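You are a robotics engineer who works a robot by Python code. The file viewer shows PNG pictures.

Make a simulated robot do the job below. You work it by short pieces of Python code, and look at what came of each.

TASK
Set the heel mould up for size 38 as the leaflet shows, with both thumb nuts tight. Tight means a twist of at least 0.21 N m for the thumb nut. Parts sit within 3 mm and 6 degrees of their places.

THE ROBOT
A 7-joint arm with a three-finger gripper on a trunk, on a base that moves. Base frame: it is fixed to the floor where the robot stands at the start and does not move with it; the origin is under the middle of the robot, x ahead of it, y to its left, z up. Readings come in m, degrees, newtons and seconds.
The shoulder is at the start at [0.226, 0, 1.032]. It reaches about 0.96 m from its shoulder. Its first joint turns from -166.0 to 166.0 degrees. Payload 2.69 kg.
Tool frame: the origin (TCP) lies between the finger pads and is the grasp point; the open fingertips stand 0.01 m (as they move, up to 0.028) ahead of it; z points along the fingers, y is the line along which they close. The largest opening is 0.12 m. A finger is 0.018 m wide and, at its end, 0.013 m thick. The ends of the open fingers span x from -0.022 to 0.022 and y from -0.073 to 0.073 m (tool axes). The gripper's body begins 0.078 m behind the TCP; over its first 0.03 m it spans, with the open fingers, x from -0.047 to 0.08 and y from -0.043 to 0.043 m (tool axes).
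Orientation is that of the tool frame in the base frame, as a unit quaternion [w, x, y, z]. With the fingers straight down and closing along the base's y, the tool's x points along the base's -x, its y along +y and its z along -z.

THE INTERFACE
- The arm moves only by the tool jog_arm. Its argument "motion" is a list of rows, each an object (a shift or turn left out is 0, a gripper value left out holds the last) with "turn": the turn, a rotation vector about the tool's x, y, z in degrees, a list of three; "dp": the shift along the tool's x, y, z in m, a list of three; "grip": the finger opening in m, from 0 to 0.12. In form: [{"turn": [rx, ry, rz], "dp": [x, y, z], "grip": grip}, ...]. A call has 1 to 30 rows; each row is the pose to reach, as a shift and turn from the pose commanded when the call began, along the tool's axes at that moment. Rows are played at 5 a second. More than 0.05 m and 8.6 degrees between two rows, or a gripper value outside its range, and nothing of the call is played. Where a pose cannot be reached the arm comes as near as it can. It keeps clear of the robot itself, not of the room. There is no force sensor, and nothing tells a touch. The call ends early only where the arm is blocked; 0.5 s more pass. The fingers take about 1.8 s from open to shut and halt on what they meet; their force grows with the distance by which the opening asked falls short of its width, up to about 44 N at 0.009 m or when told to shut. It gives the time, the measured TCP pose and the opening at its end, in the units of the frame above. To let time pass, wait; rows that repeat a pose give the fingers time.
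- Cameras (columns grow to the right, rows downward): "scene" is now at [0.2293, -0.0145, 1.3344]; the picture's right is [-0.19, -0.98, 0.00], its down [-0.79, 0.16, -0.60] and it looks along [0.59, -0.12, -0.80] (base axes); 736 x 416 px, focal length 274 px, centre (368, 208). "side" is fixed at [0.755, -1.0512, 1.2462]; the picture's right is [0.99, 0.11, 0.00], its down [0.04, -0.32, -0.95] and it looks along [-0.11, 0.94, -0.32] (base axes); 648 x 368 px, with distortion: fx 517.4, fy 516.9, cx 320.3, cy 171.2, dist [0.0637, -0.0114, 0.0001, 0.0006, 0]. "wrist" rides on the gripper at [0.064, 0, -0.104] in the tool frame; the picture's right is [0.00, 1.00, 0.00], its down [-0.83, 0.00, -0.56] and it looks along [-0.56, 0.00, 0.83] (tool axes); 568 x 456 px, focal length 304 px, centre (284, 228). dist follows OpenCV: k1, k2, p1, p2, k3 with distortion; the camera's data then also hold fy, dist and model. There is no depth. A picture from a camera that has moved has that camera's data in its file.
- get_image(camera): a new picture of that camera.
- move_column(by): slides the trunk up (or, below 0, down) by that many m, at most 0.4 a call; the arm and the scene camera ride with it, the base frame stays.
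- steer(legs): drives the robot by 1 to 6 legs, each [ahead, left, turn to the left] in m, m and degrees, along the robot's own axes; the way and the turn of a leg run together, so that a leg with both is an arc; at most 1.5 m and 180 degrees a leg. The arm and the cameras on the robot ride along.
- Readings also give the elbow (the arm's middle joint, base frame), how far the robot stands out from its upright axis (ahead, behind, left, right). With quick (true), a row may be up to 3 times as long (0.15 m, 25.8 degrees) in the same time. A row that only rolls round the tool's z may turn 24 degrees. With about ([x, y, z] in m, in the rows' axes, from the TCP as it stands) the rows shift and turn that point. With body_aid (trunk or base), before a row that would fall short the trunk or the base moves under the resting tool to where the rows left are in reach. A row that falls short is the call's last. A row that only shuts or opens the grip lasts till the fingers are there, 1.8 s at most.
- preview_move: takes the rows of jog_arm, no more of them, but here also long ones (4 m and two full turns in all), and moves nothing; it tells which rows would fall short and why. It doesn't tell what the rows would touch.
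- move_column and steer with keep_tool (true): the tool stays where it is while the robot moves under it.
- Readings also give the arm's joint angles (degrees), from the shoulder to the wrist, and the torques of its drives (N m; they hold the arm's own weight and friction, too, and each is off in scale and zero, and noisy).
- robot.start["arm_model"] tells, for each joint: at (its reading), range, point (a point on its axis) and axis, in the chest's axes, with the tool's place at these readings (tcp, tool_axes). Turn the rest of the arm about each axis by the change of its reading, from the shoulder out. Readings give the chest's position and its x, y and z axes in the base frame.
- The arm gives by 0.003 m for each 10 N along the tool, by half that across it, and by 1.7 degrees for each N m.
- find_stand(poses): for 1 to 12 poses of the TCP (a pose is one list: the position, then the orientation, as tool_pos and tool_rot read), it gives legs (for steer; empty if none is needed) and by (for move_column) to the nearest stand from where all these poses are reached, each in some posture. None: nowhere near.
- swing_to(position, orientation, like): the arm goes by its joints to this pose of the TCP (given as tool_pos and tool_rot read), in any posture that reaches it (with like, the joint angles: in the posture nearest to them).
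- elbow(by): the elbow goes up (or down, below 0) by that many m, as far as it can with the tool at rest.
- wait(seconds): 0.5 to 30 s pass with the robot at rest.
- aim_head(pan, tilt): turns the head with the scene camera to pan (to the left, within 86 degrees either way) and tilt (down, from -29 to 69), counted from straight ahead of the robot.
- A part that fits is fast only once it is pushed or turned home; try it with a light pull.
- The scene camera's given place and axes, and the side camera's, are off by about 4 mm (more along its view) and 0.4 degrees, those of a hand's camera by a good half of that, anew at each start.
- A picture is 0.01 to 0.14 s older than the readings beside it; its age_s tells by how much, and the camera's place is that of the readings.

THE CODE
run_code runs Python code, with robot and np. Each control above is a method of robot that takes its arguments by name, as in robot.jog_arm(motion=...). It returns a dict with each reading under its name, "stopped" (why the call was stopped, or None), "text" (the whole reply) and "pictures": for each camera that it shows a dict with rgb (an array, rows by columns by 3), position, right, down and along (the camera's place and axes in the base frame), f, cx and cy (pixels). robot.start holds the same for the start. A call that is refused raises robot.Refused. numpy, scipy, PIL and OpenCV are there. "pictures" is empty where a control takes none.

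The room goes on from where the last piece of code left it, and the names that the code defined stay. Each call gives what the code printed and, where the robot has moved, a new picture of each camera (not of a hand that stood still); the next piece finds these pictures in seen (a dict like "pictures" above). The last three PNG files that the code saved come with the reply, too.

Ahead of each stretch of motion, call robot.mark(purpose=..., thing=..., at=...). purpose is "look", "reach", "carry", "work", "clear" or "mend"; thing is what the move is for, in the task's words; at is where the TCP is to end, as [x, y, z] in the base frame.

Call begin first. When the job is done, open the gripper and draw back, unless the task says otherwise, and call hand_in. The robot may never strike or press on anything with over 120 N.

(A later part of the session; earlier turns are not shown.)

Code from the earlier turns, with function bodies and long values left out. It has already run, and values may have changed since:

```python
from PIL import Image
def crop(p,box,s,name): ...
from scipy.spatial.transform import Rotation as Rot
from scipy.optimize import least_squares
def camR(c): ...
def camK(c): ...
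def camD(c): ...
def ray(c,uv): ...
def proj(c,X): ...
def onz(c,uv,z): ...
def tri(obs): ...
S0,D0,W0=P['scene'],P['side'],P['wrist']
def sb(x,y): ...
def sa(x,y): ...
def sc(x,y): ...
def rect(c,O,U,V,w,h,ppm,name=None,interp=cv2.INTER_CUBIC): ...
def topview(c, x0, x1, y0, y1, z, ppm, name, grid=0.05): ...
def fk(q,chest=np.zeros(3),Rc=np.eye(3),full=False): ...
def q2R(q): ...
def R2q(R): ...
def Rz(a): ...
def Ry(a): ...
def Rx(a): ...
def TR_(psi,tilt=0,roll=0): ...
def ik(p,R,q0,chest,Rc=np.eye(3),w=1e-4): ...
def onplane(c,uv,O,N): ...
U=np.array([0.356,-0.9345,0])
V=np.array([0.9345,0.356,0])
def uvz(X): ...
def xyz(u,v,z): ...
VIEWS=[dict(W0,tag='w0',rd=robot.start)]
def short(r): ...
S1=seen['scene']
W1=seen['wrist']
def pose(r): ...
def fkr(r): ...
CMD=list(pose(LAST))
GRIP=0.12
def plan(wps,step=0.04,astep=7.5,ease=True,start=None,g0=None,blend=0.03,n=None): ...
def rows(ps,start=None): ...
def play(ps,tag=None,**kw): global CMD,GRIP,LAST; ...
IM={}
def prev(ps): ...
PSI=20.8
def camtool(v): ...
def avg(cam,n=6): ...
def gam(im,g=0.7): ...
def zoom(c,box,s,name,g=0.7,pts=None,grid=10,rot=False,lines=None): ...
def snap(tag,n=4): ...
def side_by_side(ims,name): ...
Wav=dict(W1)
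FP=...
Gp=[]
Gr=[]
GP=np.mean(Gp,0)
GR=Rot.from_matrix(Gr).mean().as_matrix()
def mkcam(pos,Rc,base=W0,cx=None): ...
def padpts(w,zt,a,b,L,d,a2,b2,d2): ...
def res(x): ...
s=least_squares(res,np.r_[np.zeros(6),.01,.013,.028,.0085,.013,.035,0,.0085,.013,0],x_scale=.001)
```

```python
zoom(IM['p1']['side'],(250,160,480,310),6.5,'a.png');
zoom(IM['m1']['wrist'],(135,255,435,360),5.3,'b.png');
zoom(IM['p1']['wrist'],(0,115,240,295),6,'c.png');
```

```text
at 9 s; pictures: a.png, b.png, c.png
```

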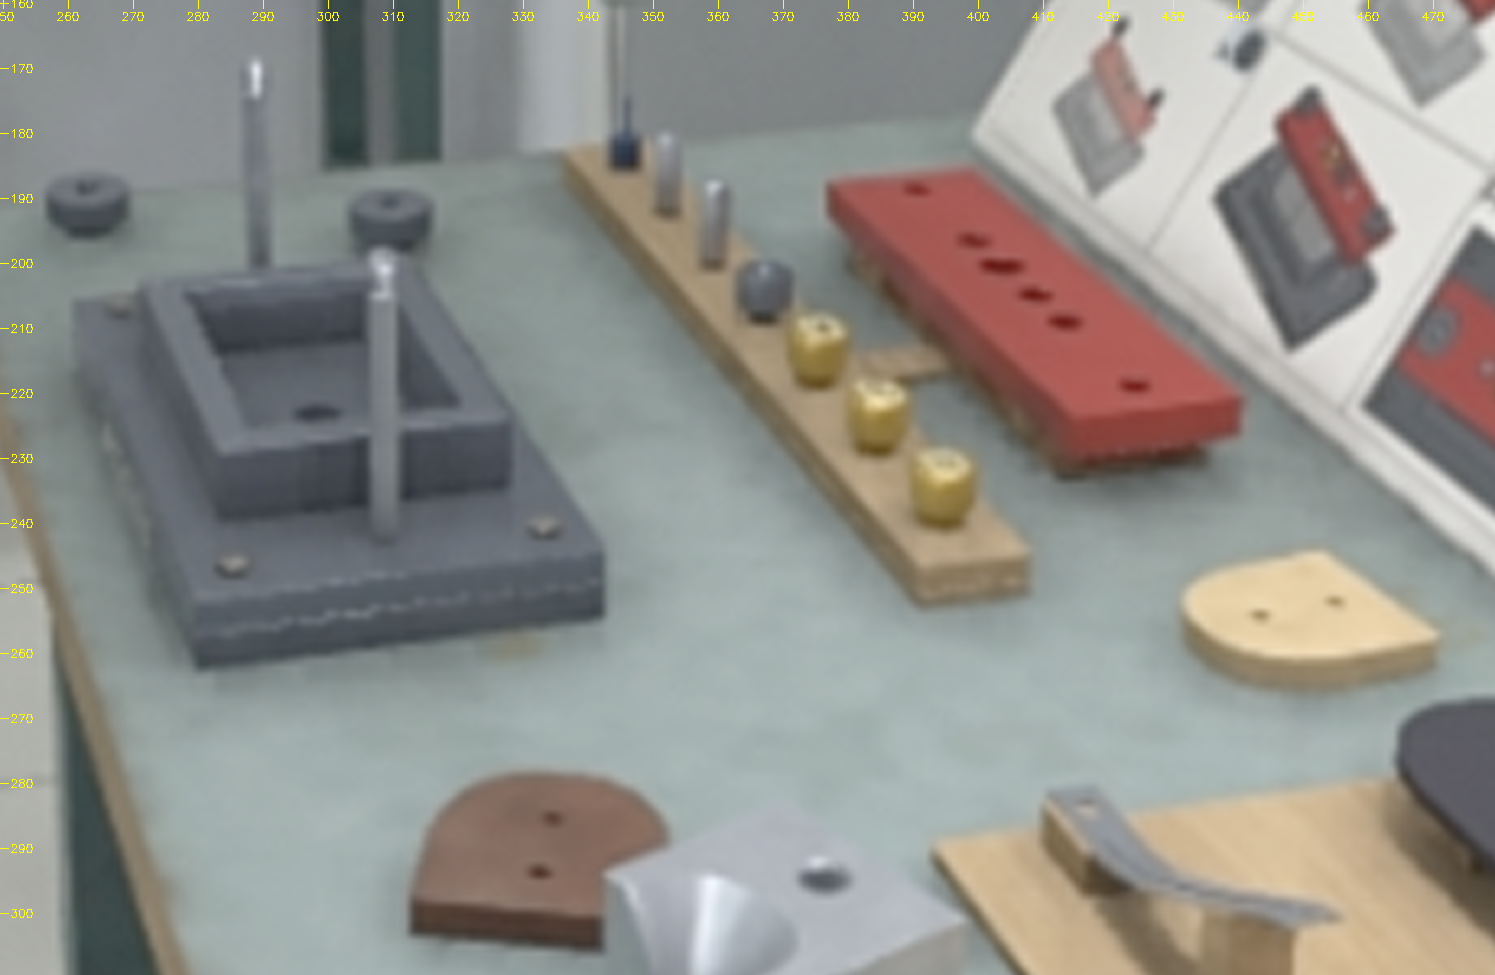

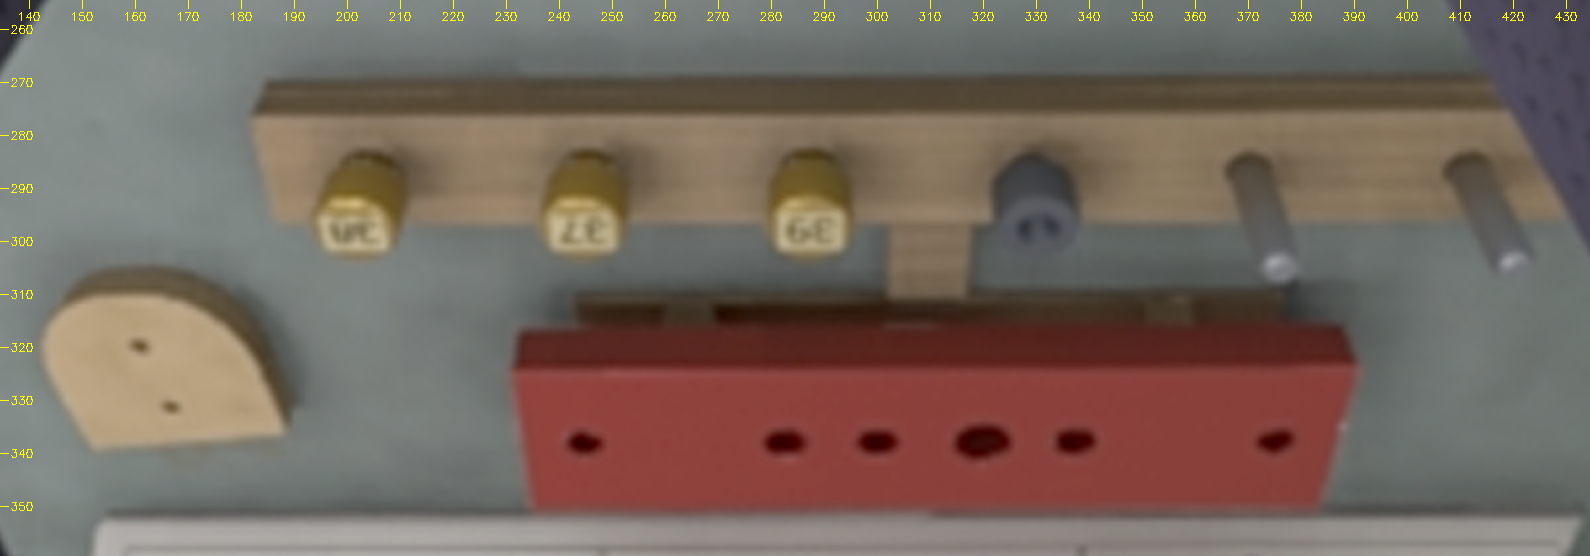

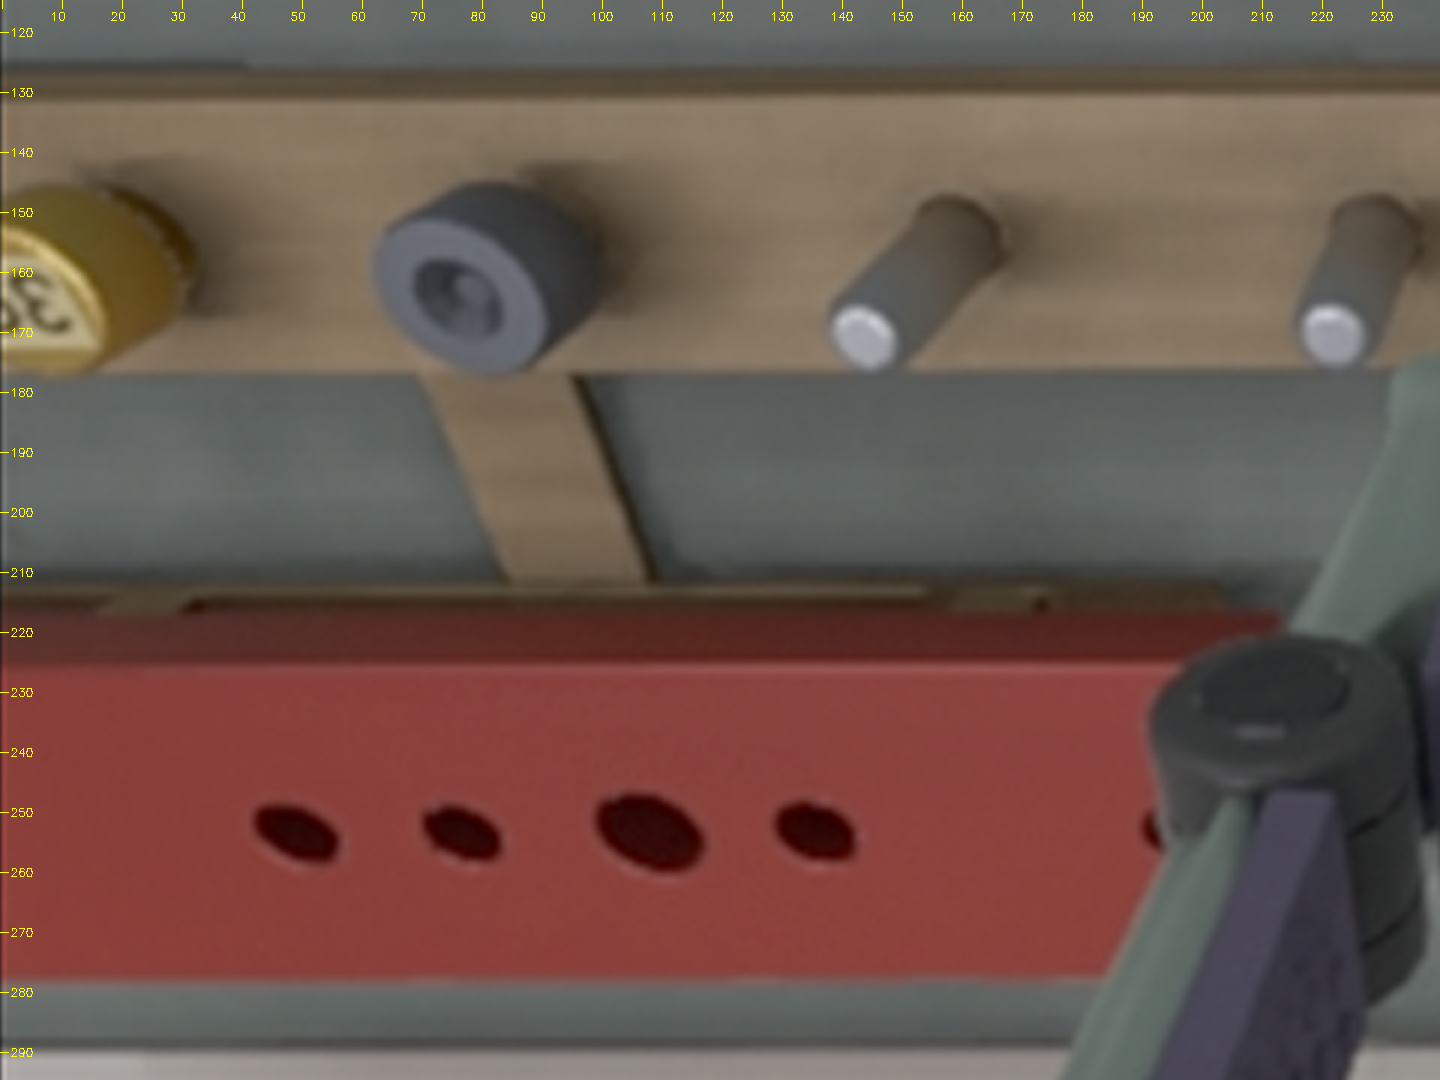

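```python
for c in (S1,IM['m1']['scene'],IM['p1']['scene']): print(c['position'],c['right'],c['along'])
def blob(c,uv,r=4,sign=-1,ch=None):
    im=c['rgb'].astype(float);g=im.mean(2) if ch is None else im[...,ch];x,y=uv
    for it in range(4):
        Y,X=np.mgrid[int(y-r-3):int(y+r+5),int(x-r-3):int(x+r+5)];ok=(X>=0)&(Y>=0)&(X<g.shape[1])&(Y<g.shape[0]);X=X[ok];Y=Y[ok]
        d=np.hypot(X-x,Y-y);bg=np.median(g[Y,X][(d>r)&(d<r+2)]);w=np.clip(sign*(g[Y,X]-bg),0,None)*(d<=r)
        w=np.clip(w-.15*w.max(),0,.7*w.max());x,y=(w*X).sum()/w.sum(),(w*Y).sum()/w.sum()
    return (round(x,2),round(y,2))
OBS={}
CAMS={'w0':VIEWS[0],'w1':VIEWS[1],'m1':IM['m1']['wrist'],'p1':IM['p1']['wrist'],'side':IM['p1']['side'],'scene':IM['p1']['scene']}
OBS['m1']=dict(bFR=(171.7,114),bFL=(404,112.5),bBR=(191,207.7),bBL=(384.3,206.7),cFR=(152.5,95.7),cFL=(423.5,93.5),cBR=(180.3,219),cBL=(395,217.8),oFR=(203.5,122.3),oFL=(372.8,121),oBR=(217.3,217.5),oBL=(358.5,216.8),iFR=(220.2,137),iFL=(356.3,136.3),iBR=(228,206.3),iBL=(348,205.7),ch=(287.6,163.2),h6=(244.7,338),h5=(282.6,338),h4=(300,337.9),h3=(320,337.8),h2=(337.4,337.7),h1=(375,337.6),pFR=(231.2,324.3),pFL=(390.7,323.3),rFR=(182,276.2),rBR=(186,297),d2=(375.8,304.6),d1=(419.8,303.9),dp=(330.5,297.5),be1=(160.7,319.8),be2=(166.7,331.3),br2=(28,160.3),br1=(55.5,170),nf=(552,120.3))
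OBS['p1']=dict(h5=(49,253.6),h4=(76.6,253.5),h3=(108,253.4),h2=(135.5,253.2),d2=(143.6,170.7),d1=(221.8,170.4),dp=(76.3,164.2),rFL=(335.5,129.2),pinb=(299,159),pint=(300.3,168.5))
OBS['side']=dict(bFR=(285.3,246.2),bBR=(333.2,240.3),bFL=(268,206.5),cFR=(279.3,251.3),cBR=(342.6,243.8),cFL=(260.7,205.8),oFR=(283,228.7),oBR=(328.3,223.2),oFL=(270.7,202.8),ch=(298.3,223),h1=(390.6,188.6),h2=(399.3,196.6),h3=(403.6,200.4),h4=(408.7,204.9),h5=(413.3,209),h6=(424,218.8),pFL=(376.6,187.7),pFR=(414.5,224),pBR=(440.6,220.5),pBL=(399,185.5),rFL=(336.3,182.3),rFR=(391,246.7),rBR=(407.8,244.7),be1=(443.5,254),be2=(455,252),br1=(334.5,285.4),br2=(332.5,293.6),nf=(309.5,190.5),nn=(263,188.2),d1=(352.1,180.6),d2=(359.4,188),pint=(346,174.7),pinb=(345.8,180.8),sR=(308.4,198.6),sL=(288.9,169.2))
OBS['scene']=dict(bFL=(272.9,257.9),bFR=(364.4,241),bBL=(272.7,222),ch=(317.6,232),h1=(263.1,161.4),h2=(282.8,158.6),h3=(291.8,157.3),h4=(301.6,155.9),h5=(310.4,154.7),h6=(329.1,152),nf=(233.9,222.7),nn=(207.8,268.1),d1=(246.7,182.2),d2=(267.9,178.7),be1=(371.5,154.8),be2=(368.8,149),rFL=(217.3,200),rFR=(361.5,177.7),cFL=(266.5,266.2),cFR=(372.3,246),oFL=(286,249.7),oFR=(349.8,238.5),iBR=(339.3,210.6),iBL=(290,219),pFL=(257,169.5),pFR=(336.5,158),pBR=(334,144.3),pBL=(257.7,154.5),pint=(224.3,185.5),sR=(355.5,200.8),sL=(264.8,216.3))
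OBS['w0']=dict(br2=blob(W0,(251.3,319.4),2.5),br1=blob(W0,(264.3,319.7),2.5),bFR=blob(W0,(322.7,287.6),3.5,1),ch=(386.4,289.6))
OBS['w1']=dict(br2=blob(W1,(346,266),2.5),br1=blob(W1,(357,270),2.5),be1=blob(W1,(370,352),2.5))
print(OBS['w0'],OBS['w1'])
for k,r_ in(('m1',4),('side',3)):
    for n in('br1','br2','be1','be2'): OBS[k][n]=blob(CAMS[k],OBS[k][n],r_)
def half(c):
    c=dict(c)
    if not c.get('half') : c['cx']-=.5;c['cy']-=.5;c['half']=True
    return c
def toolfromcam(v):
    R=camR(v).T@GR;return v['position']-R@GP,R
def toolest(v):
    p1,R1=toolfromcam(v);p2,R2=pose(v['rd']);return p1,R1
def bundle(verbose=True,useFP=True,sp=.0004,sr=.001):
    names=sorted({n for k in OBS for n in OBS[k] if sum(n in OBS[j] for j in OBS)>1});ks=list(OBS)
    X0=np.array([tri([(CAMS[k],OBS[k][n]) for k in ks if n in OBS[k]])[0] for n in names]);ix={n:i for i,n in enumerate(names)}
    nk=len(ks);TP={k:toolest(CAMS[k]) for k in ks if k not in('side','scene')}
    def cams(x):
        mp=GP+x[:3];mR=Rot.from_rotvec(x[3:6]).as_matrix()@GR;o={};T={}
        for i,k in enumerate(ks):
            d=x[18+6*i:24+6*i];c=CAMS[k]
            if k in TP:
                p=TP[k][0]+d[:3];R=Rot.from_rotvec(d[3:]).as_matrix()@TP[k][1];o[k]=mkcam(p+R@mp,mR@R.T,c);T[k]=(p,R)
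            else:
                o[k]=mkcam(c['position']+d[:3],Rot.from_rotvec(d[3:]).as_matrix()@camR(c),c)
                if k=='side': o[k]['cx']=c['cx'];o[k]['cy']=c['cy']
        return o,mp,mR,T
    def res(x):
        o,mp,mR,T=cams(x);X=x[18+6*nk:].reshape(-1,3);r=[]
        for k in ks:
            ns=[n for n in OBS[k] if n in ix];r.append((proj(o[k],X[[ix[n] for n in ns]])-[OBS[k][n] for n in ns]).ravel()/.35)
        for i,k in enumerate(ks):
            d=x[18+6*i:24+6*i];r.append(d/(np.r_[[sp]*3,[sr]*3] if k in TP else np.r_[[.004]*3,[.006]*3]))
        r.append(np.r_[x[:3]/.0025,x[3:6]/.004,(x[6]-.01)/.0007,(x[8]-.028)/.0007,x[12]/.001,x[16:18]/.001,(x[9]+x[10]-.0215)/.0005])
        c=mkcam(mp,mR)
        for k,(w,uv) in enumerate(FP.items()): r.append((proj(c,padpts(w+(x[16+k] if k<2 else 0),x[6+k],*x[9:16]))-uv).ravel()/(1. if useFP else 100))
        return np.concatenate(r)
    x0=np.r_[np.zeros(6),.01,.013,.028,.0085,.013,.045,0,.0085,.013,.0015,0,0,np.zeros(6*nk),X0.ravel()]
    s=least_squares(res,x0,x_scale=.001,loss='soft_l1',f_scale=2);o,mp,mR,T=cams(s.x);X=s.x[18+6*nk:].reshape(-1,3)
    sd=np.sqrt(np.diag(np.linalg.pinv(s.jac.T@s.jac)))
    if verbose:
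        print('mount',mp,'rot',np.degrees(s.x[3:6]),'sd',sd[:6]*1e3,'\npads',s.x[6:18]*1e3)
        for i,k in enumerate(ks):
            ns=[n for n in OBS[k] if n in ix];e=proj(o[k],X[[ix[n] for n in ns]])-[OBS[k][n] for n in ns]
            print(k,np.round(s.x[18+6*i:21+6*i]*1e3,1),np.round(np.degrees(s.x[21+6*i:24+6*i]),2),'rms',round(float(np.sqrt((e**2).mean())),2),[(n,np.round(q,1).tolist()) for n,q in zip(ns,e) if np.abs(q).max()>.9])
    return dict(cam=o,mp=mp,mR=mR,X={n:X[ix[n]] for n in names},T=T,x=s.x)
B=bundle(useFP=False);B=bundle()
for n,X in B['X'].items(): print(n,np.round(uvz(X)*1e3,1),end='; ')
```

```text
[ 0.3114 -0.2971  1.3344] [ 0.161  -0.987   0.0003] [ 0.5912  0.0962 -0.8008]
[ 0.3117 -0.2977  1.3354] [ 0.161  -0.987  -0.0001] [ 0.591   0.0965 -0.8009]
[ 0.3116 -0.2977  1.3349] [ 0.161 -0.987  0.   ] [ 0.5911  0.0964 -0.8008]
{'br2': (np.float64(251.26), np.float64(319.53)), 'br1': (np.float64(264.43), np.float64(319.77)), 'bFR': (np.float64(322.66), np.float64(288.05)), 'ch': (386.4, 289.6)} {'br2': (np.float64(344.5), np.float64(266.04)), 'br1': (np.float64(357.79), np.float64(270.44)), 'be1': (np.float64(369.95), np.float64(351.13))}
mount [ 0.0703 -0.0018 -0.1084] rot [ 0.157   0.0669 -0.3185] sd [1.9371 1.7529 2.7574 2.3138 2.1088 1.986 ] 
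pads [10.0002 12.2594 28.0012  8.7122 12.7883 44.6073  0.0065  8.6477 13.2265  3.2024  0.0006  0.005 ]
m1 [-0.  -0.2 -0.1] [-0.01  0.02 -0.02] rms 0.1 []
p1 [-0.2 -0.   0.1] [-0.01 -0.01  0.01] rms 0.08 []
side [-3.2 -4.2 -2.2] [-0.06 -0.01 -0.4 ] rms 7.55 [('nf', [-54.3, -32.2])]
scene [ 2.3  5.4 -8.3] [ 0.24 -0.09 -0.05] rms 2.97 [('nf', [-0.5, 23.3])]
w0 [-0.1  0.3 -0.1] [0.03 0.02 0.03] rms 0.14 []
w1 [ 0.4 -0.1  0.2] [ 0.01 -0.07 -0.05] rms 0.16 []
mount [ 0.0684 -0.0015 -0.1069] rot [ 0.2482  0.0516 -0.1869] sd [0.6091 0.2445 1.149  1.7624 1.6936 1.0614] 
pads [ 9.9535 13.0786 27.9588  8.7213 12.8258 45.4985 -0.0103  8.3824 12.8357  1.7615 -0.8564  2.18  ]
m1 [ 0.  -0.3 -0.1] [-0.01  0.02 -0.04] rms 0.1 []
p1 [-0.4  0.   0. ] [-0.01 -0.    0.01] rms 0.08 []
side [-1.  -2.7 -2.3] [ 0.01  0.01 -0.28] rms 7.56 [('nf', [-54.4, -32.2])]
scene [  3.8   6.2 -10.1] [ 0.14 -0.06  0.05] rms 2.97 [('nf', [-0.5, 23.3])]
w0 [-0.2  0.5 -0.2] [0.04 0.04 0.05] rms 0.17 []
w1 [ 0.6 -0.2  0.3] [ 0.01 -0.09 -0.07] rms 0.2 []
bBL [249.1 558.3 823.5]; bBR [435.9 560.2 822.1]; bFL [249.4 471.1 822.9]; bFR [436.8 472.7 822.5]; be1 [509.6 741.5 807.6]; be2 [507.  765.6 807.6]; br1 [561.5 527.2 807.8]; br2 [583.4 517.8 807.8]; cBR [449.4 574.3 820. ]; cFL [236.3 457.3 820.3]; cFR [449.8 459.3 820.5]; ch [342.8 515.3 820.5]; d1 [192. 675. 841.]; d2 [241.8 675.3 841.3]; dp [291.4 675.8 829.8]; h1 [225.1 754.9 826.2]; h2 [274.9 755.2 826. ]; h3 [297.8 755.6 825.8]; h4 [323.9 755.8 825.7]; h5 [346.9 756.  825.7]; h6 [396.8 756.5 825.4]; iBL [288.7 547.6 840.1]; iBR [395.9 547.1 842. ]; nf [210.4 452.8 919. ]; nn [120.5 478.2 816.1]; oBR [406.6 558.5 842.9]; oFL [279.6 472.6 843.2]; oFR [407.  473.9 842.5]; pBL [210.4 781.9 826.6]; pBR [413.4 783.7 826.1]; pFL [210.  727.  825.8]; pFR [412.4 729.8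 824.5]; pinb [142.1 674.3 823.8]; pint [141.9 674.6 839.4]; rBR [466.7 693.3 811.9]; rFL [117.2 657.3 812.8]; rFR [465.9 660.3 810.8]; sL [256.  515.8 903.9]; sR [428.4 517.1 905.2];
at 9 s; pictures: none, as the robot has not moved
```

```python
OBS['m1']['nn']=OBS['m1'].pop('nf')
B=bundle(useFP=False);B=bundle()
for n,X in B['X'].items(): print(n,np.round(uvz(X)*1e3,1),end='; ')
# fingertips as the fixed cameras see them
p,R=B['T']['p1'];pp=padpts(0.0258,B['x'][8],*B['x'][9:16])@R.T+p
side_by_side([zoom(CAMS['side'],(320,125,385,195),12,None,pts=proj(B['cam']['side'],pp)),zoom(CAMS['scene'],(180,140,245,205),12,None,pts=proj(B['cam']['scene'],pp))],'a.png')
```

```text
mount [ 0.0701 -0.002  -0.1089] rot [ 0.1687  0.0793 -0.2983] sd [1.9539 1.7235 2.8592 2.2822 2.0733 1.9631] 
pads [ 9.9998 12.0854 28.0009  8.7137 12.7867 45.2133  0.0062  8.6158 13.1648  2.9598  0.0006  0.0047]
m1 [-0.1 -0.2 -0.1] [-0.02  0.02 -0.01] rms 0.08 []
p1 [-0.2  0.   0. ] [-0. -0.  0.] rms 0.07 []
side [-4.9 -2.2 -3. ] [-0.04 -0.11 -0.26] rms 0.13 []
scene [ 3.7  4.  -7.9] [ 0.3   0.03 -0.07] rms 0.17 []
w0 [-0.1  0.3 -0.1] [0.03 0.02 0.04] rms 0.14 []
w1 [ 0.4 -0.1  0.3] [ 0.01 -0.07 -0.04] rms 0.17 []
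mount [ 0.0684 -0.0015 -0.107 ] rot [ 0.2454  0.0599 -0.1823] sd [0.6099 0.2422 1.1515 1.7506 1.6759 1.0581] 
pads [ 9.9395 13.0646 27.946   8.7219 12.8267 45.5082 -0.0086  8.3826 12.8365  1.7636 -0.8482  2.1875]
m1 [-0.  -0.3 -0. ] [-0.02  0.02 -0.03] rms 0.08 []
p1 [-0.3  0.1 -0. ] [ 0. -0. -0.] rms 0.08 []
side [-2.8 -0.8 -3.4] [ 0.02 -0.08 -0.17] rms 0.13 []
scene [  5.    4.9 -10.1] [0.22 0.06 0.01] rms 0.17 []
w0 [-0.2  0.4 -0.2] [0.04 0.04 0.05] rms 0.16 []
w1 [ 0.6 -0.2  0.3] [ 0.01 -0.09 -0.06] rms 0.2 []
bBL [249.6 557.6 824.7]; bBR [436.  560.3 821.9]; bFL [249.3 471.3 822.3]; bFR [437.  472.8 822.3]; be1 [509.6 741.2 807.8]; be2 [506.9 765.3 807.9]; br1 [561.6 527.2 807.9]; br2 [583.5 517.8 807.9]; cBR [449.5 574.3 819.9]; cFL [236.1 457.4 819.7]; cFR [450.1 459.4 820.2]; ch [342.8 515.5 820.1]; d1 [192.  675.1 840.8]; d2 [241.8 675.4 841.2]; dp [291.4 675.9 829.7]; h1 [225.  755.1 826.1]; h2 [274.9 755.3 825.9]; h3 [297.8 755.6 825.8]; h4 [323.9 755.9 825.7]; h5 [346.9 756.  825.7]; h6 [396.9 756.3 825.5]; iBL [289.  546.8 841.4]; iBR [396.  547.3 841.6]; nf [161.7 580.9 814.9]; nn [119.9 479.  815.1]; oBR [406.7 558.6 842.7]; oFL [279.5 472.8 842.6]; oFR [407.2 474.  842.1]; pBL [210.4 782.  826.4]; pBR [413.3 783.4 826.2]; pFL [209.9 727.3 825.6]; pFR [412.5 729.6 824.6]; pinb [142.  674.5 823.3]; pint [141.8 674.8 839. ]; rBR [466.7 693.1 812.1]; rFL [117.1 657.5 812.4]; rFR [465.9 660.2 810.9]; sL [256.2 516.2 903.4]; sR [428.8 517.1 905. ];
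at 9 s; pictures: a.png
```

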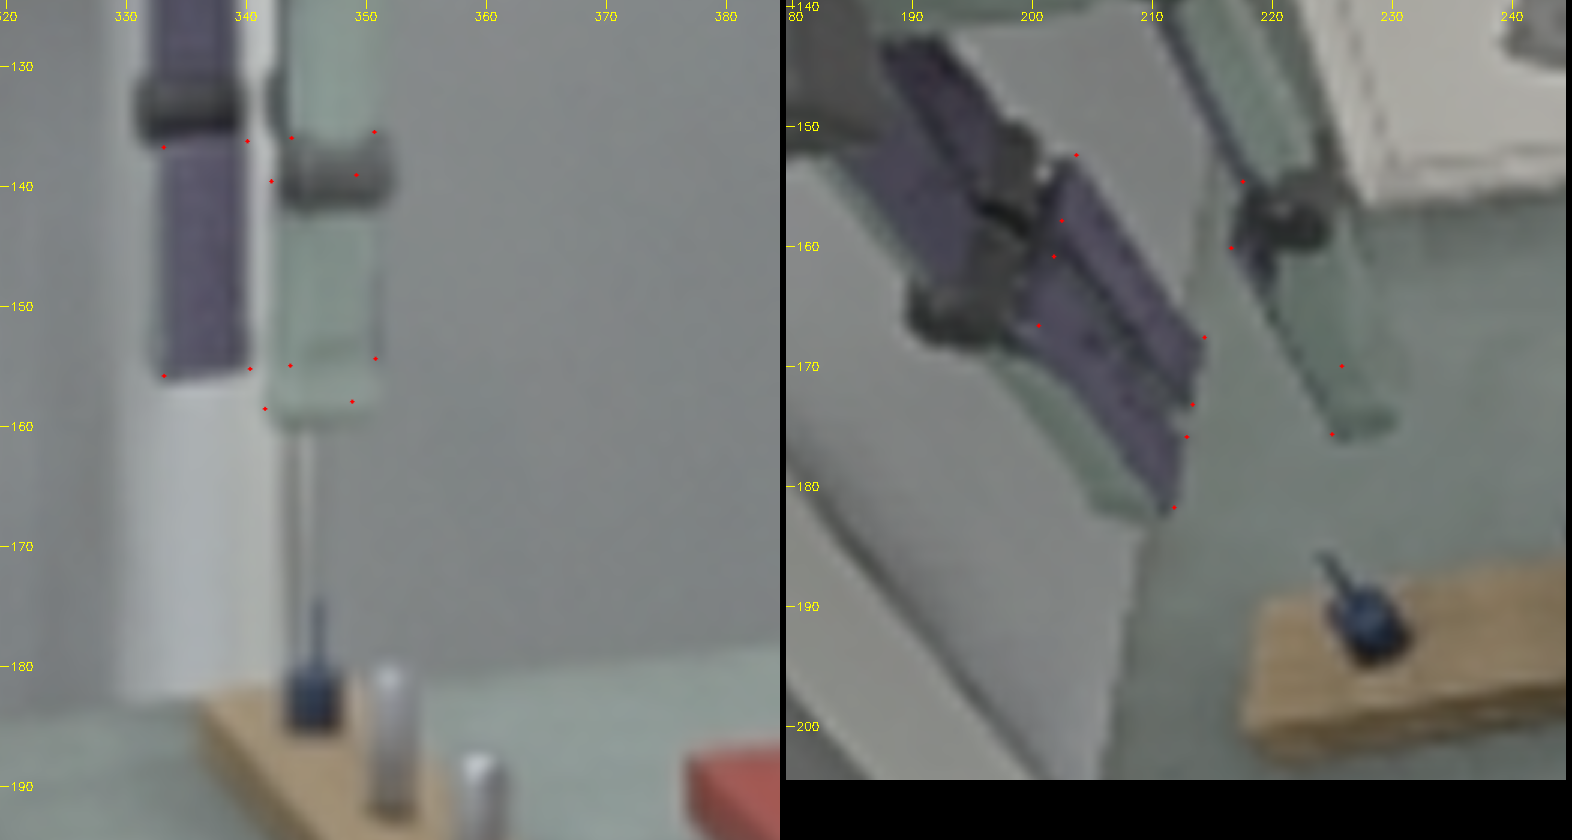

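```python
MP,MR=B['mp'],B['mR'];CS,CD=B['cam']['scene'],B['cam']['side']
def wcam(v,T=None):
    p,R=T or toolfromcam(v);return mkcam(p+R@MP,MR@R.T,v)
def withimg(c,v): return dict(c,rgb=v['rgb'])
TCAM=mkcam(MP,MR)   # wrist camera in the tool frame
def ztip(w): return 0.028-(0.065-np.sqrt(0.065**2-(w/2-0.016)**2))
def pads(w): return padpts(w,ztip(w),*B['x'][9:16])
def circ(C,r,n=40,a=U,b=V): t=np.linspace(0,2*np.pi,n)[:,None];return np.array(C)+r*(np.cos(t)*a+np.sin(t)*b)
def mm(X): return np.round(uvz(X)*1e3,1)
def status(tag):
    v=IM[tag]['wrist'];p,R=toolfromcam(v);print('tool(cam) uvz',mm(p),'cmd',mm(v['cmd'][0]),'meas',mm(pose(v['rd'])[0]),'rot-cmd',np.round(np.degrees(uvz(Rot.from_matrix(R@v['cmd'][1].T).as_rotvec())),2))
status('m1');status('p1')
c=B['cam']['m1']
for uv in[(228,137.5),(347,136.5),(233.5,193),(341.3,192.6),(279.8,163.2),(295.4,163.2)]: print(mm(onz(c,uv,0.820)))
c=B['cam']['p1']
for uv,z in[((289.9,159),.8233),((308.2,159),.8233),((218.5,162),.826),((232,162),.826)]: print(mm(onz(c,uv,z)))
off=np.mean([B['T'][k][0]-CAMS[k]['cmd'][0] for k in('m1','p1')],0);print(off)
CMD[0]=CMD[0]+off
g=xyz(0.1418,0.6746,0.8425)
robot.mark(purpose='reach',thing='core pin',at=[float(x) for x in g])
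r=play(plan([(g+[0,0,0.035],TR_(PSI),0.026),(g,TR_(PSI),0.026)],step=0.02,blend=0.01),'p2');status('p2')
v=IM['p2']['wrist'];c=wcam(v)
side_by_side([zoom(v,(215,140,365,270),6,None,pts=proj(TCAM,pads(.026)),lines=[proj(c,circ(B['X']['pinb'],.006))]),zoom(IM['p2']['side'],(320,150,375,205),12,None)],'a.png')
```

```text
tool(cam) uvz [345.8 480.6 970.3] cmd [345. 480. 970.] meas [346.2 480.  969.8] rot-cmd [-0.13  0.29  0.18]
tool(cam) uvz [151.4 665.7 915. ] cmd [150. 665. 915.] meas [151.  665.3 914.5] rot-cmd [ 0.18 -0.04  0.02]
[393.8 492.5 820. ]
[292.6 491.5 820. ]
[393.8 545.3 820. ]
[291.7 544.8 820. ]
[349.9 515.5 820. ]
[335.9 515.5 820. ]
[148.2 674.5 823.3]
[135.7 674.5 823.3]
[196.8 675.7 826. ]
[187.6 675.7 826. ]
[ 0.0008 -0.0009  0.0001]
t 10.7 pos [0.6811 0.1095 0.8433] err mm [0.2 1.9 0.8] rot err [ 0.13 -0.09  0.07] w 0.0258 
  q [-72.5, 92.5, 85.9, 93.1, 87.3, 93.9, 158.7] tq [1.7, 18.65, -11.05, 0.84, -0.05, 0.26, -0.12] chest z 1.0328
p2 cam in meas tool [ 0.0647 -0.0015 -0.1036] in cmd [ 0.0641 -0.0001 -0.1042]  [ 0.0081 -0.0014  0.0056 -0.5576]
tool(cam) uvz [140.9 673.1 842.5] cmd [141.8 674.6 842.5] meas [140.1 675.5 843.3] rot-cmd [0.19 0.12 0.19]
at 11 s; pictures: scene, wrist, side, a.png
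```

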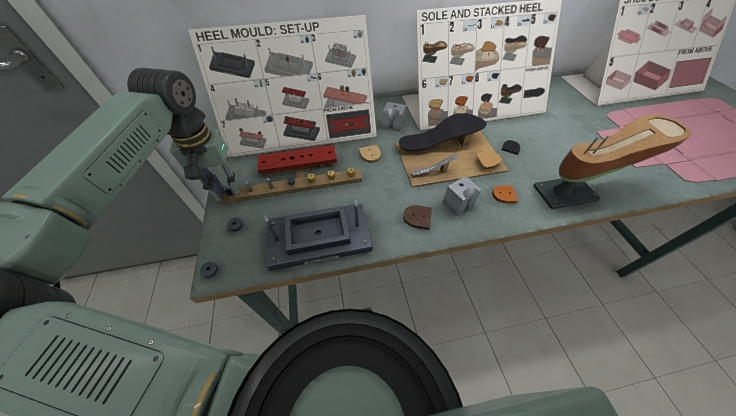

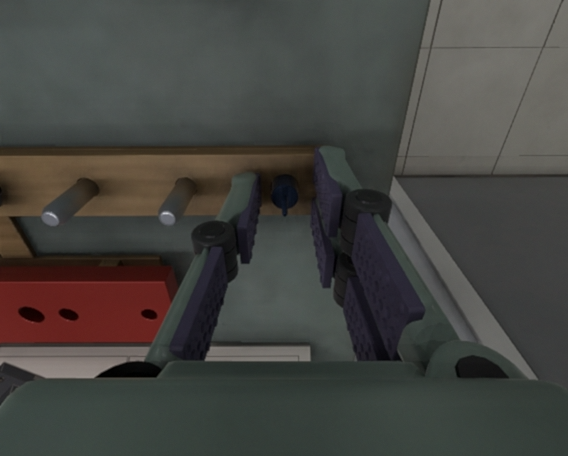

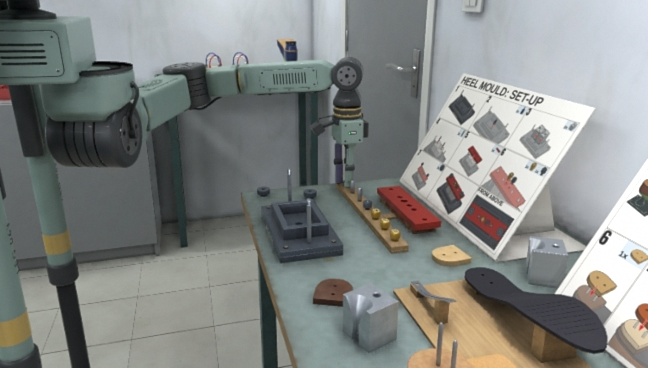

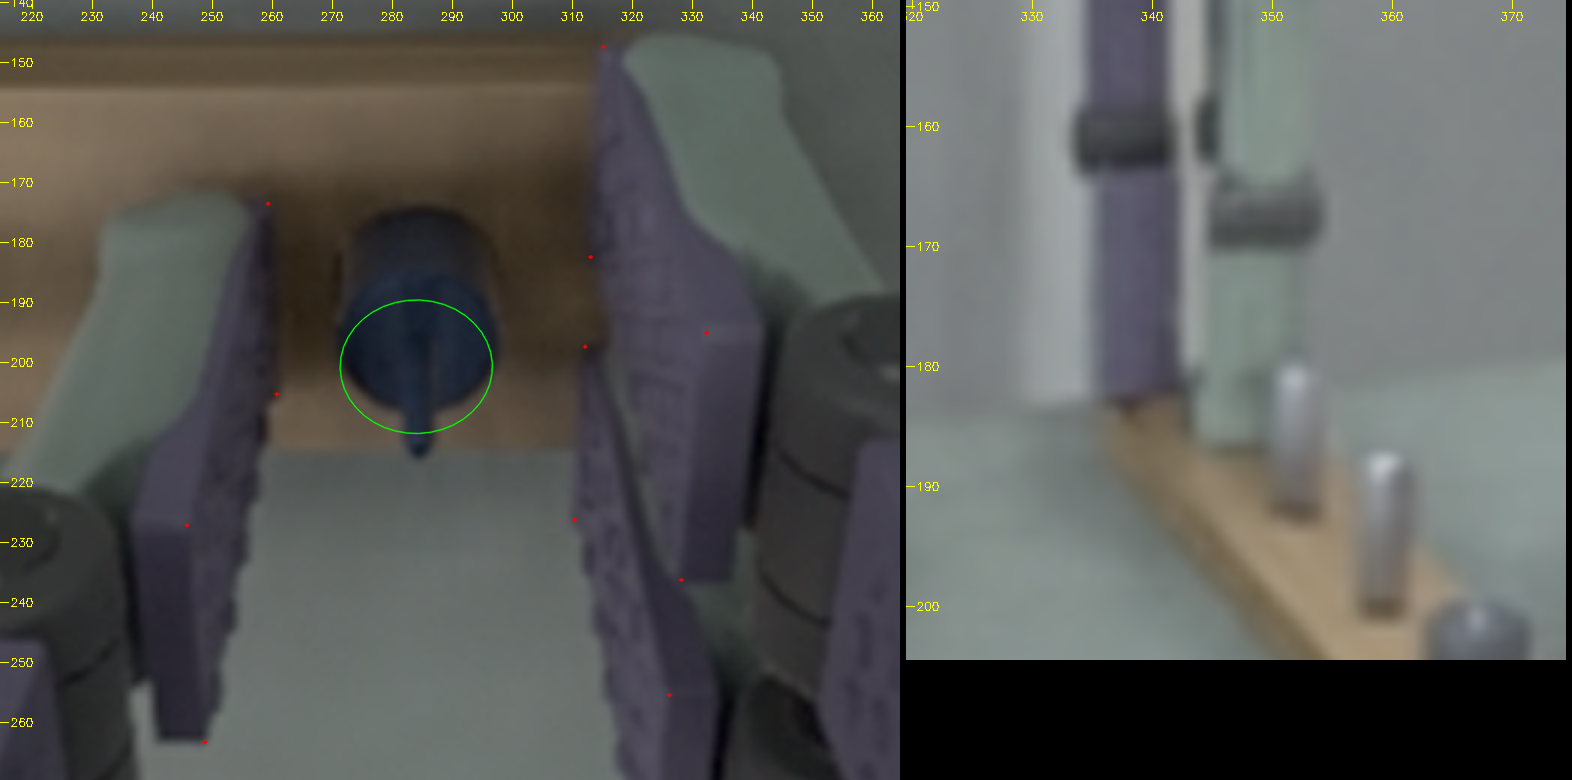

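```python
def intool(uv,zt): return onz(TCAM,uv,zt)
print(intool((284.3,196.8),0.0192)*1e3,intool((284.4,214),0.0035)*1e3)
def pnp(v,obs,prior=None,sp=.001,sr=.002,X=None,spx=.4):
    X=X or B['X'];p0,R0_=prior or v['cmd'];ns=list(obs)
    def f(d):
        c=wcam(v,(p0+d[:3],Rot.from_rotvec(d[3:]).as_matrix()@R0_))
        return np.r_[(proj(c,[X[n] for n in ns])-[obs[n] for n in ns]).ravel()/spx,d[:3]/sp,d[3:]/sr]
    s=least_squares(f,np.zeros(6),x_scale=.001);d=s.x
    T=(p0+d[:3],Rot.from_rotvec(d[3:]).as_matrix()@R0_)
    print('pnp',mm(T[0]),'d',mm(d[:3]),'drot',np.round(np.degrees(uvz(d[3:])),2),'res',np.round(s.fun[:-6]*spx,1));return T
v=IM['p2']['wrist']
OBS['p2']=dict(d1=blob(v,(167,218),7,1),d2=blob(v,(50,218),8,1),h1=blob(v,(149,314),10),h2=blob(v,(68,314),12),h3=blob(v,(31,314),15),pinb=(284.3,196.8),pint=(284.4,214));CAMS['p2']=v
print(OBS['p2']);T=pnp(v,OBS['p2'])
```

```text
[ 0.8176 -0.9712 19.2   ] [ 0.9594 -0.9662  3.5   ]
{'d1': (np.float64(166.32), np.float64(215.23)), 'd2': (np.float64(50.41), np.float64(216.76)), 'h1': (np.float64(148.84), np.float64(313.74)), 'h2': (np.float64(68.21), np.float64(314.0)), 'h3': (np.float64(31.06), np.float64(313.94)), 'pinb': (284.3, 196.8), 'pint': (284.4, 214)}
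pnp [140.8 675.  844. ] d [-1.   0.4  1.5] drot [-0.   -0.16  0.05] res [ 0.7  1.  -0.2  0.1 -0.2  0.3 -0.3 -0.2  0.1 -0.1 -0.3 -0.8  0.  -0.3]
at 11 s; pictures: none, as the robot has not moved
```

```python
R=CMD[1];g=CMD[0]+R@[0.0004,-0.0015,0.0005]
r=play([(g,R,0.018),(g,R,0.012),(g,R,0.005),(g,R,0.005),(g,R,0.005)],'p3')
v=IM['p3']['wrist'];zoom(v,(215,140,365,270),7,'a.png',pts=proj(TCAM,pads(r['width'])));
```

```text
t 12.2 pos [0.6801 0.107  0.8422] err mm [-1.   0.9  0.2] rot err [ 0.13 -0.09  0.18] w 0.0117 
  q [-72.4, 92.5, 86.0, 93.4, 87.4, 93.8, 158.3] tq [1.62, 18.79, -11.27, 0.47, 0.04, 0.36, -0.08] chest z 1.0327
p3 cam in meas tool [ 0.0631 -0.0009 -0.1031] in cmd [ 0.0639 -0.0001 -0.1032]  [ 0.0064 -0.0012  0.0045 -0.5578]
at 12 s; pictures: scene, wrist, side, a.png
```

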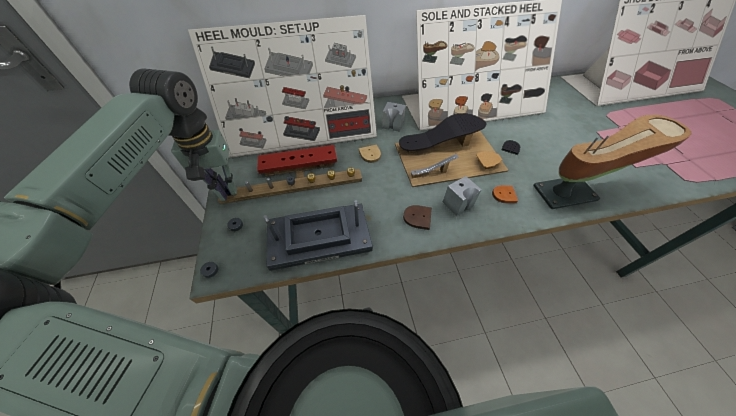

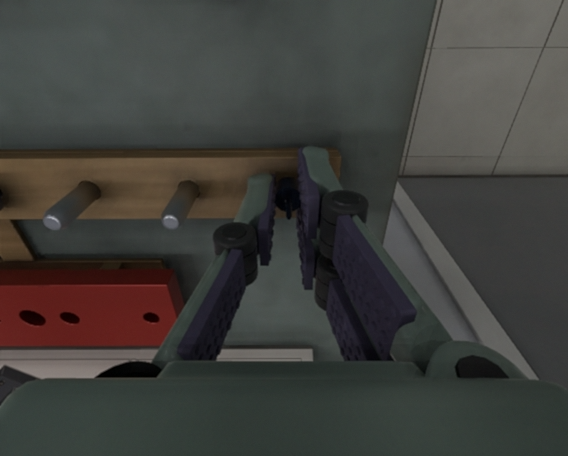

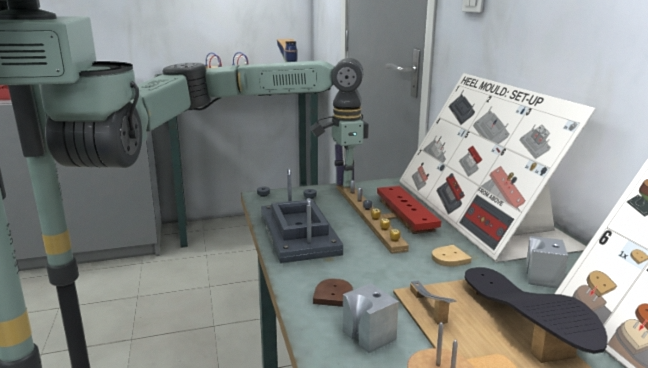

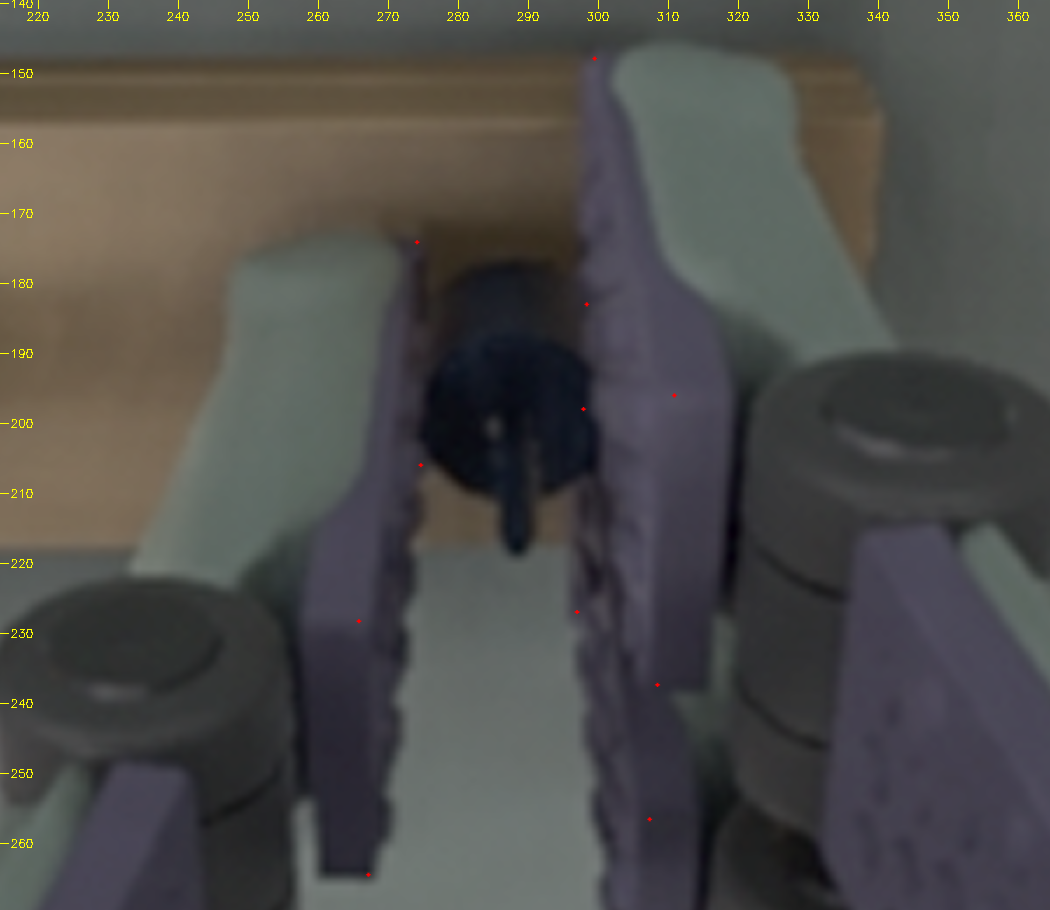

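```python
PINT=intool((287.7,199.3),0.0195);print(PINT,intool((288.2,216.7),0.004))
R=TR_(PSI);tg=xyz(0.3428,0.5155,0.872)-R@[PINT[0],PINT[1],0]
robot.mark(purpose='carry',thing='core pin',at=[float(x) for x in tg])
p0=CMD[0].copy()
ps=[(p0+[0,0,z],R,GRIP) for z in(0.004,0.011,0.022)]
ps+=plan([(p0+[0,0,0.065],R),(xyz(0.28,0.60,0.92),R),(tg+[0,0,0.04],R),(tg,R)],step=0.035,start=ps[-1][:2],blend=0.025)
r=play(ps,'p4');status('p4')
v=IM['p4']['wrist'];zoom(v,(150,60,430,300),5,'a.png');zoom(IM['p4']['side'],(260,160,350,250),10,'b.png');
```

```text
[-0.0007  0.0006  0.0195] [-0.0007  0.0007  0.004 ]
t 15.6 pos [ 0.6039 -0.1374  0.8728] err mm [0.5 0.3 0.8] rot err [0.11 0.02 0.18] w 0.0117 
  q [-74.2, 97.3, 79.5, 134.8, 77.5, 92.3, 117.9] tq [1.76, 12.2, -9.44, -0.91, 0.07, 0.28, -0.12] chest z 1.0328
p4 cam in meas tool [ 0.0641 -0.0006 -0.1024] in cmd [ 0.0635 -0.0009 -0.1032]  [ 0.0062 -0.0008  0.0041 -0.5573]
tool(cam) uvz [343.6 513.8 871. ] cmd [343.4 514.8 872. ] meas [343.4 515.4 872.8] rot-cmd [0.16 0.09 0.08]
at 16 s; pictures: scene, wrist, side, a.png, b.png
```

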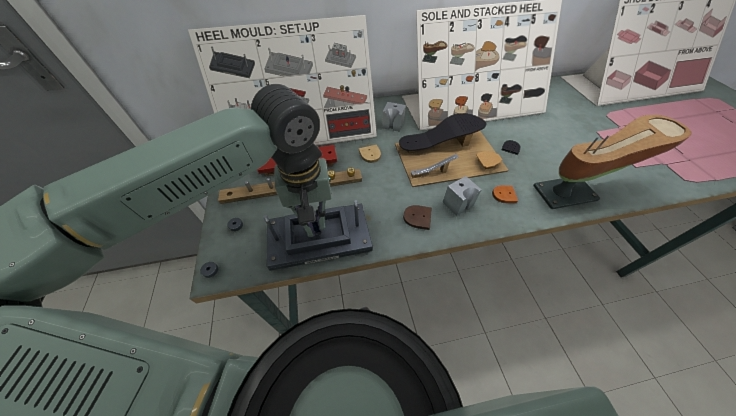

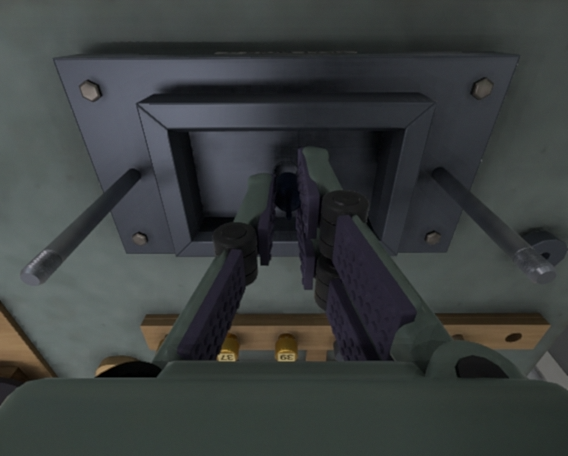

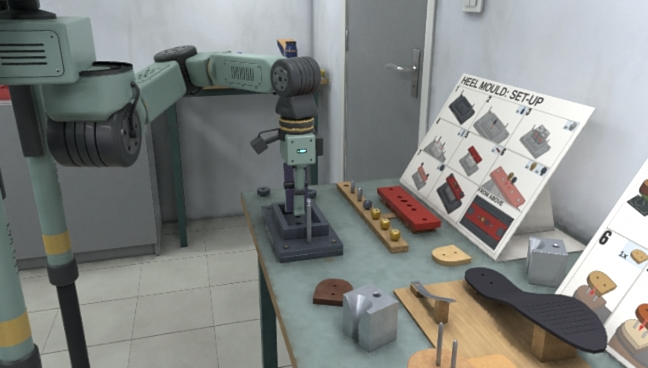

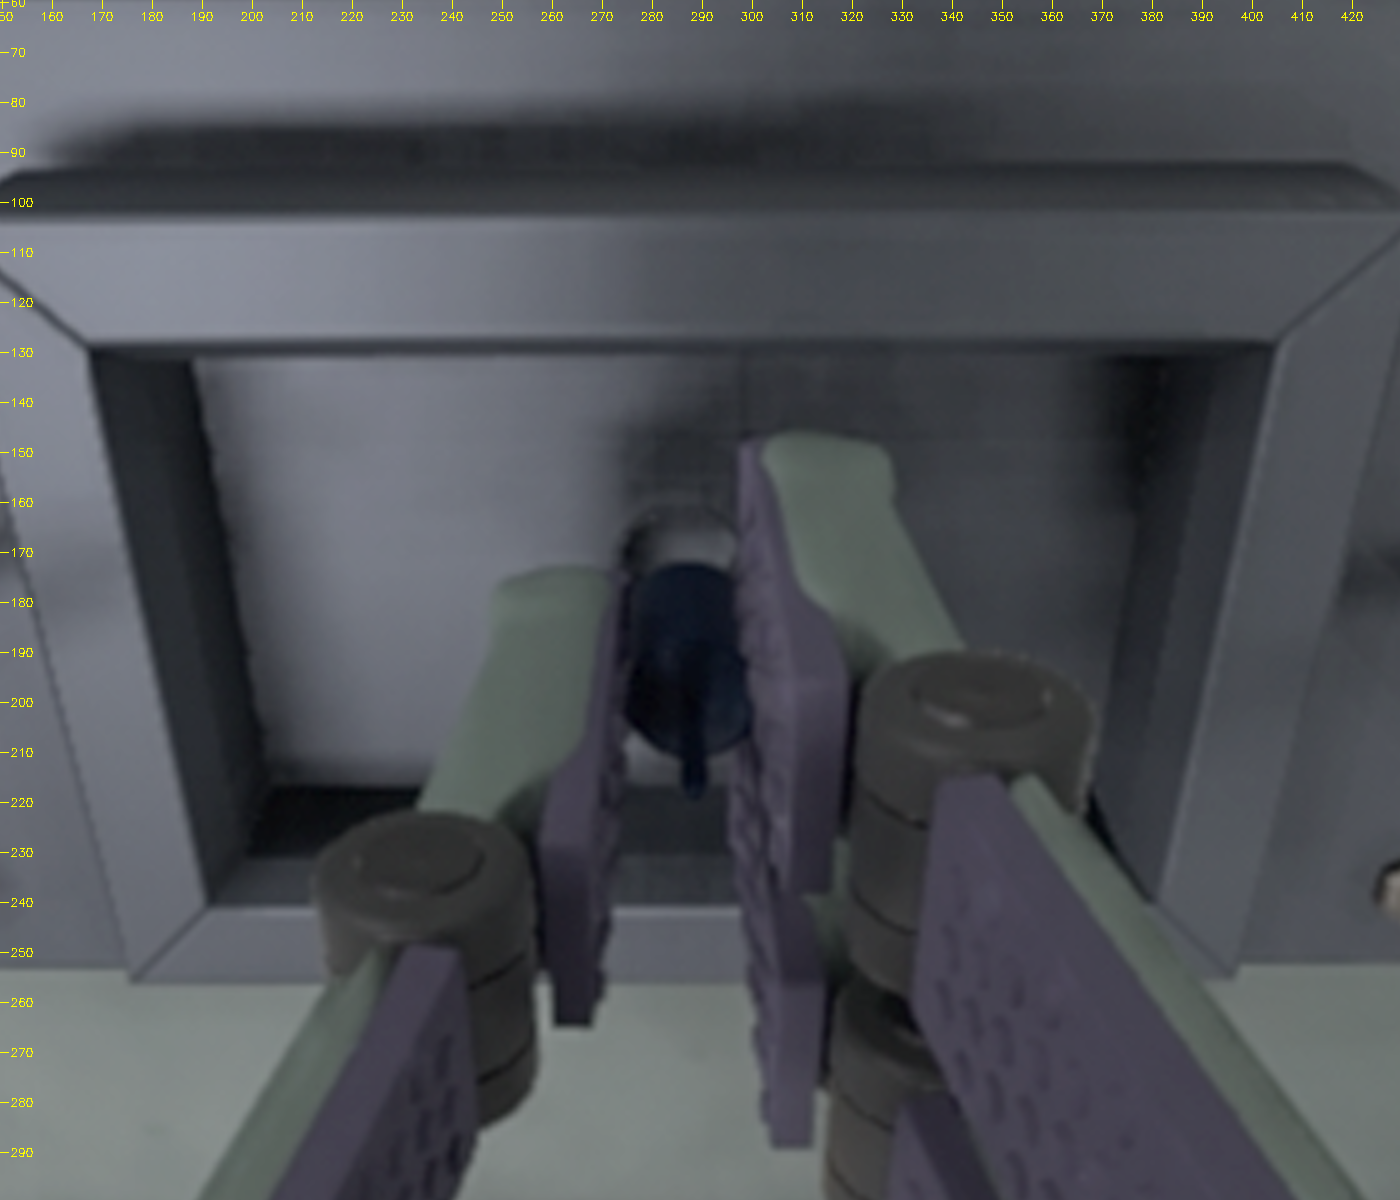

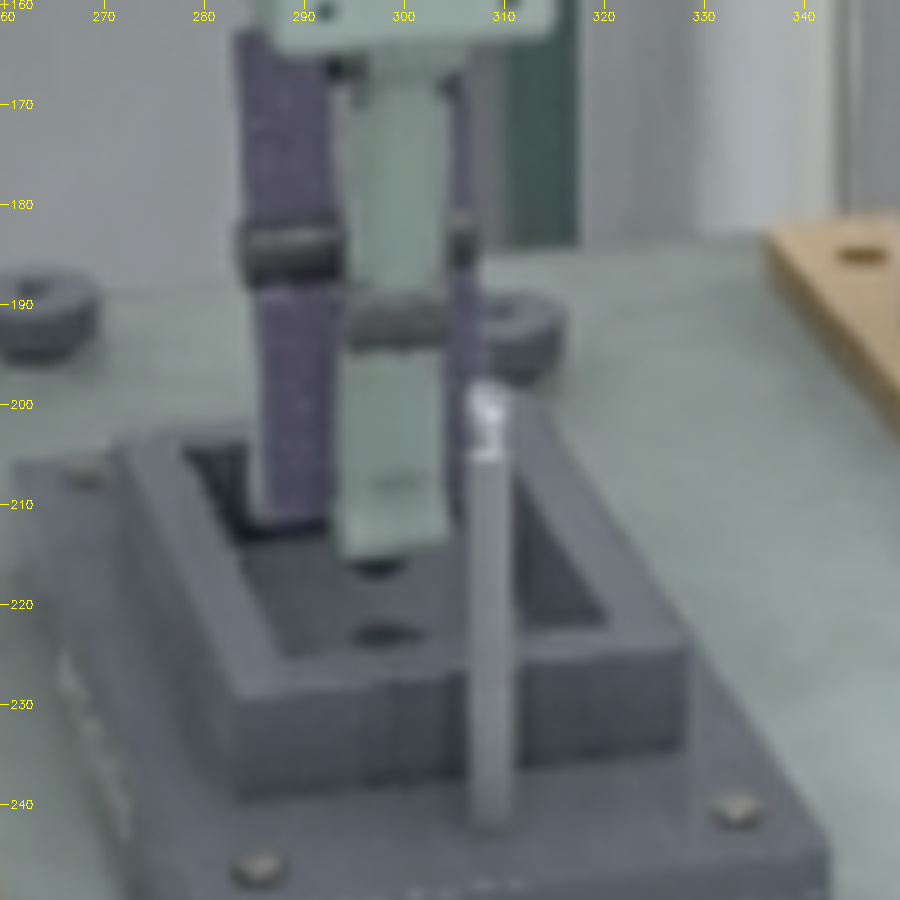

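```python
v=IM['p4']['wrist'];zoom(v,(10,45,200,295),5,'a.png');zoom(v,(385,45,568,295),5,'b.png');
```

```text
at 16 s; pictures: a.png, b.png
```

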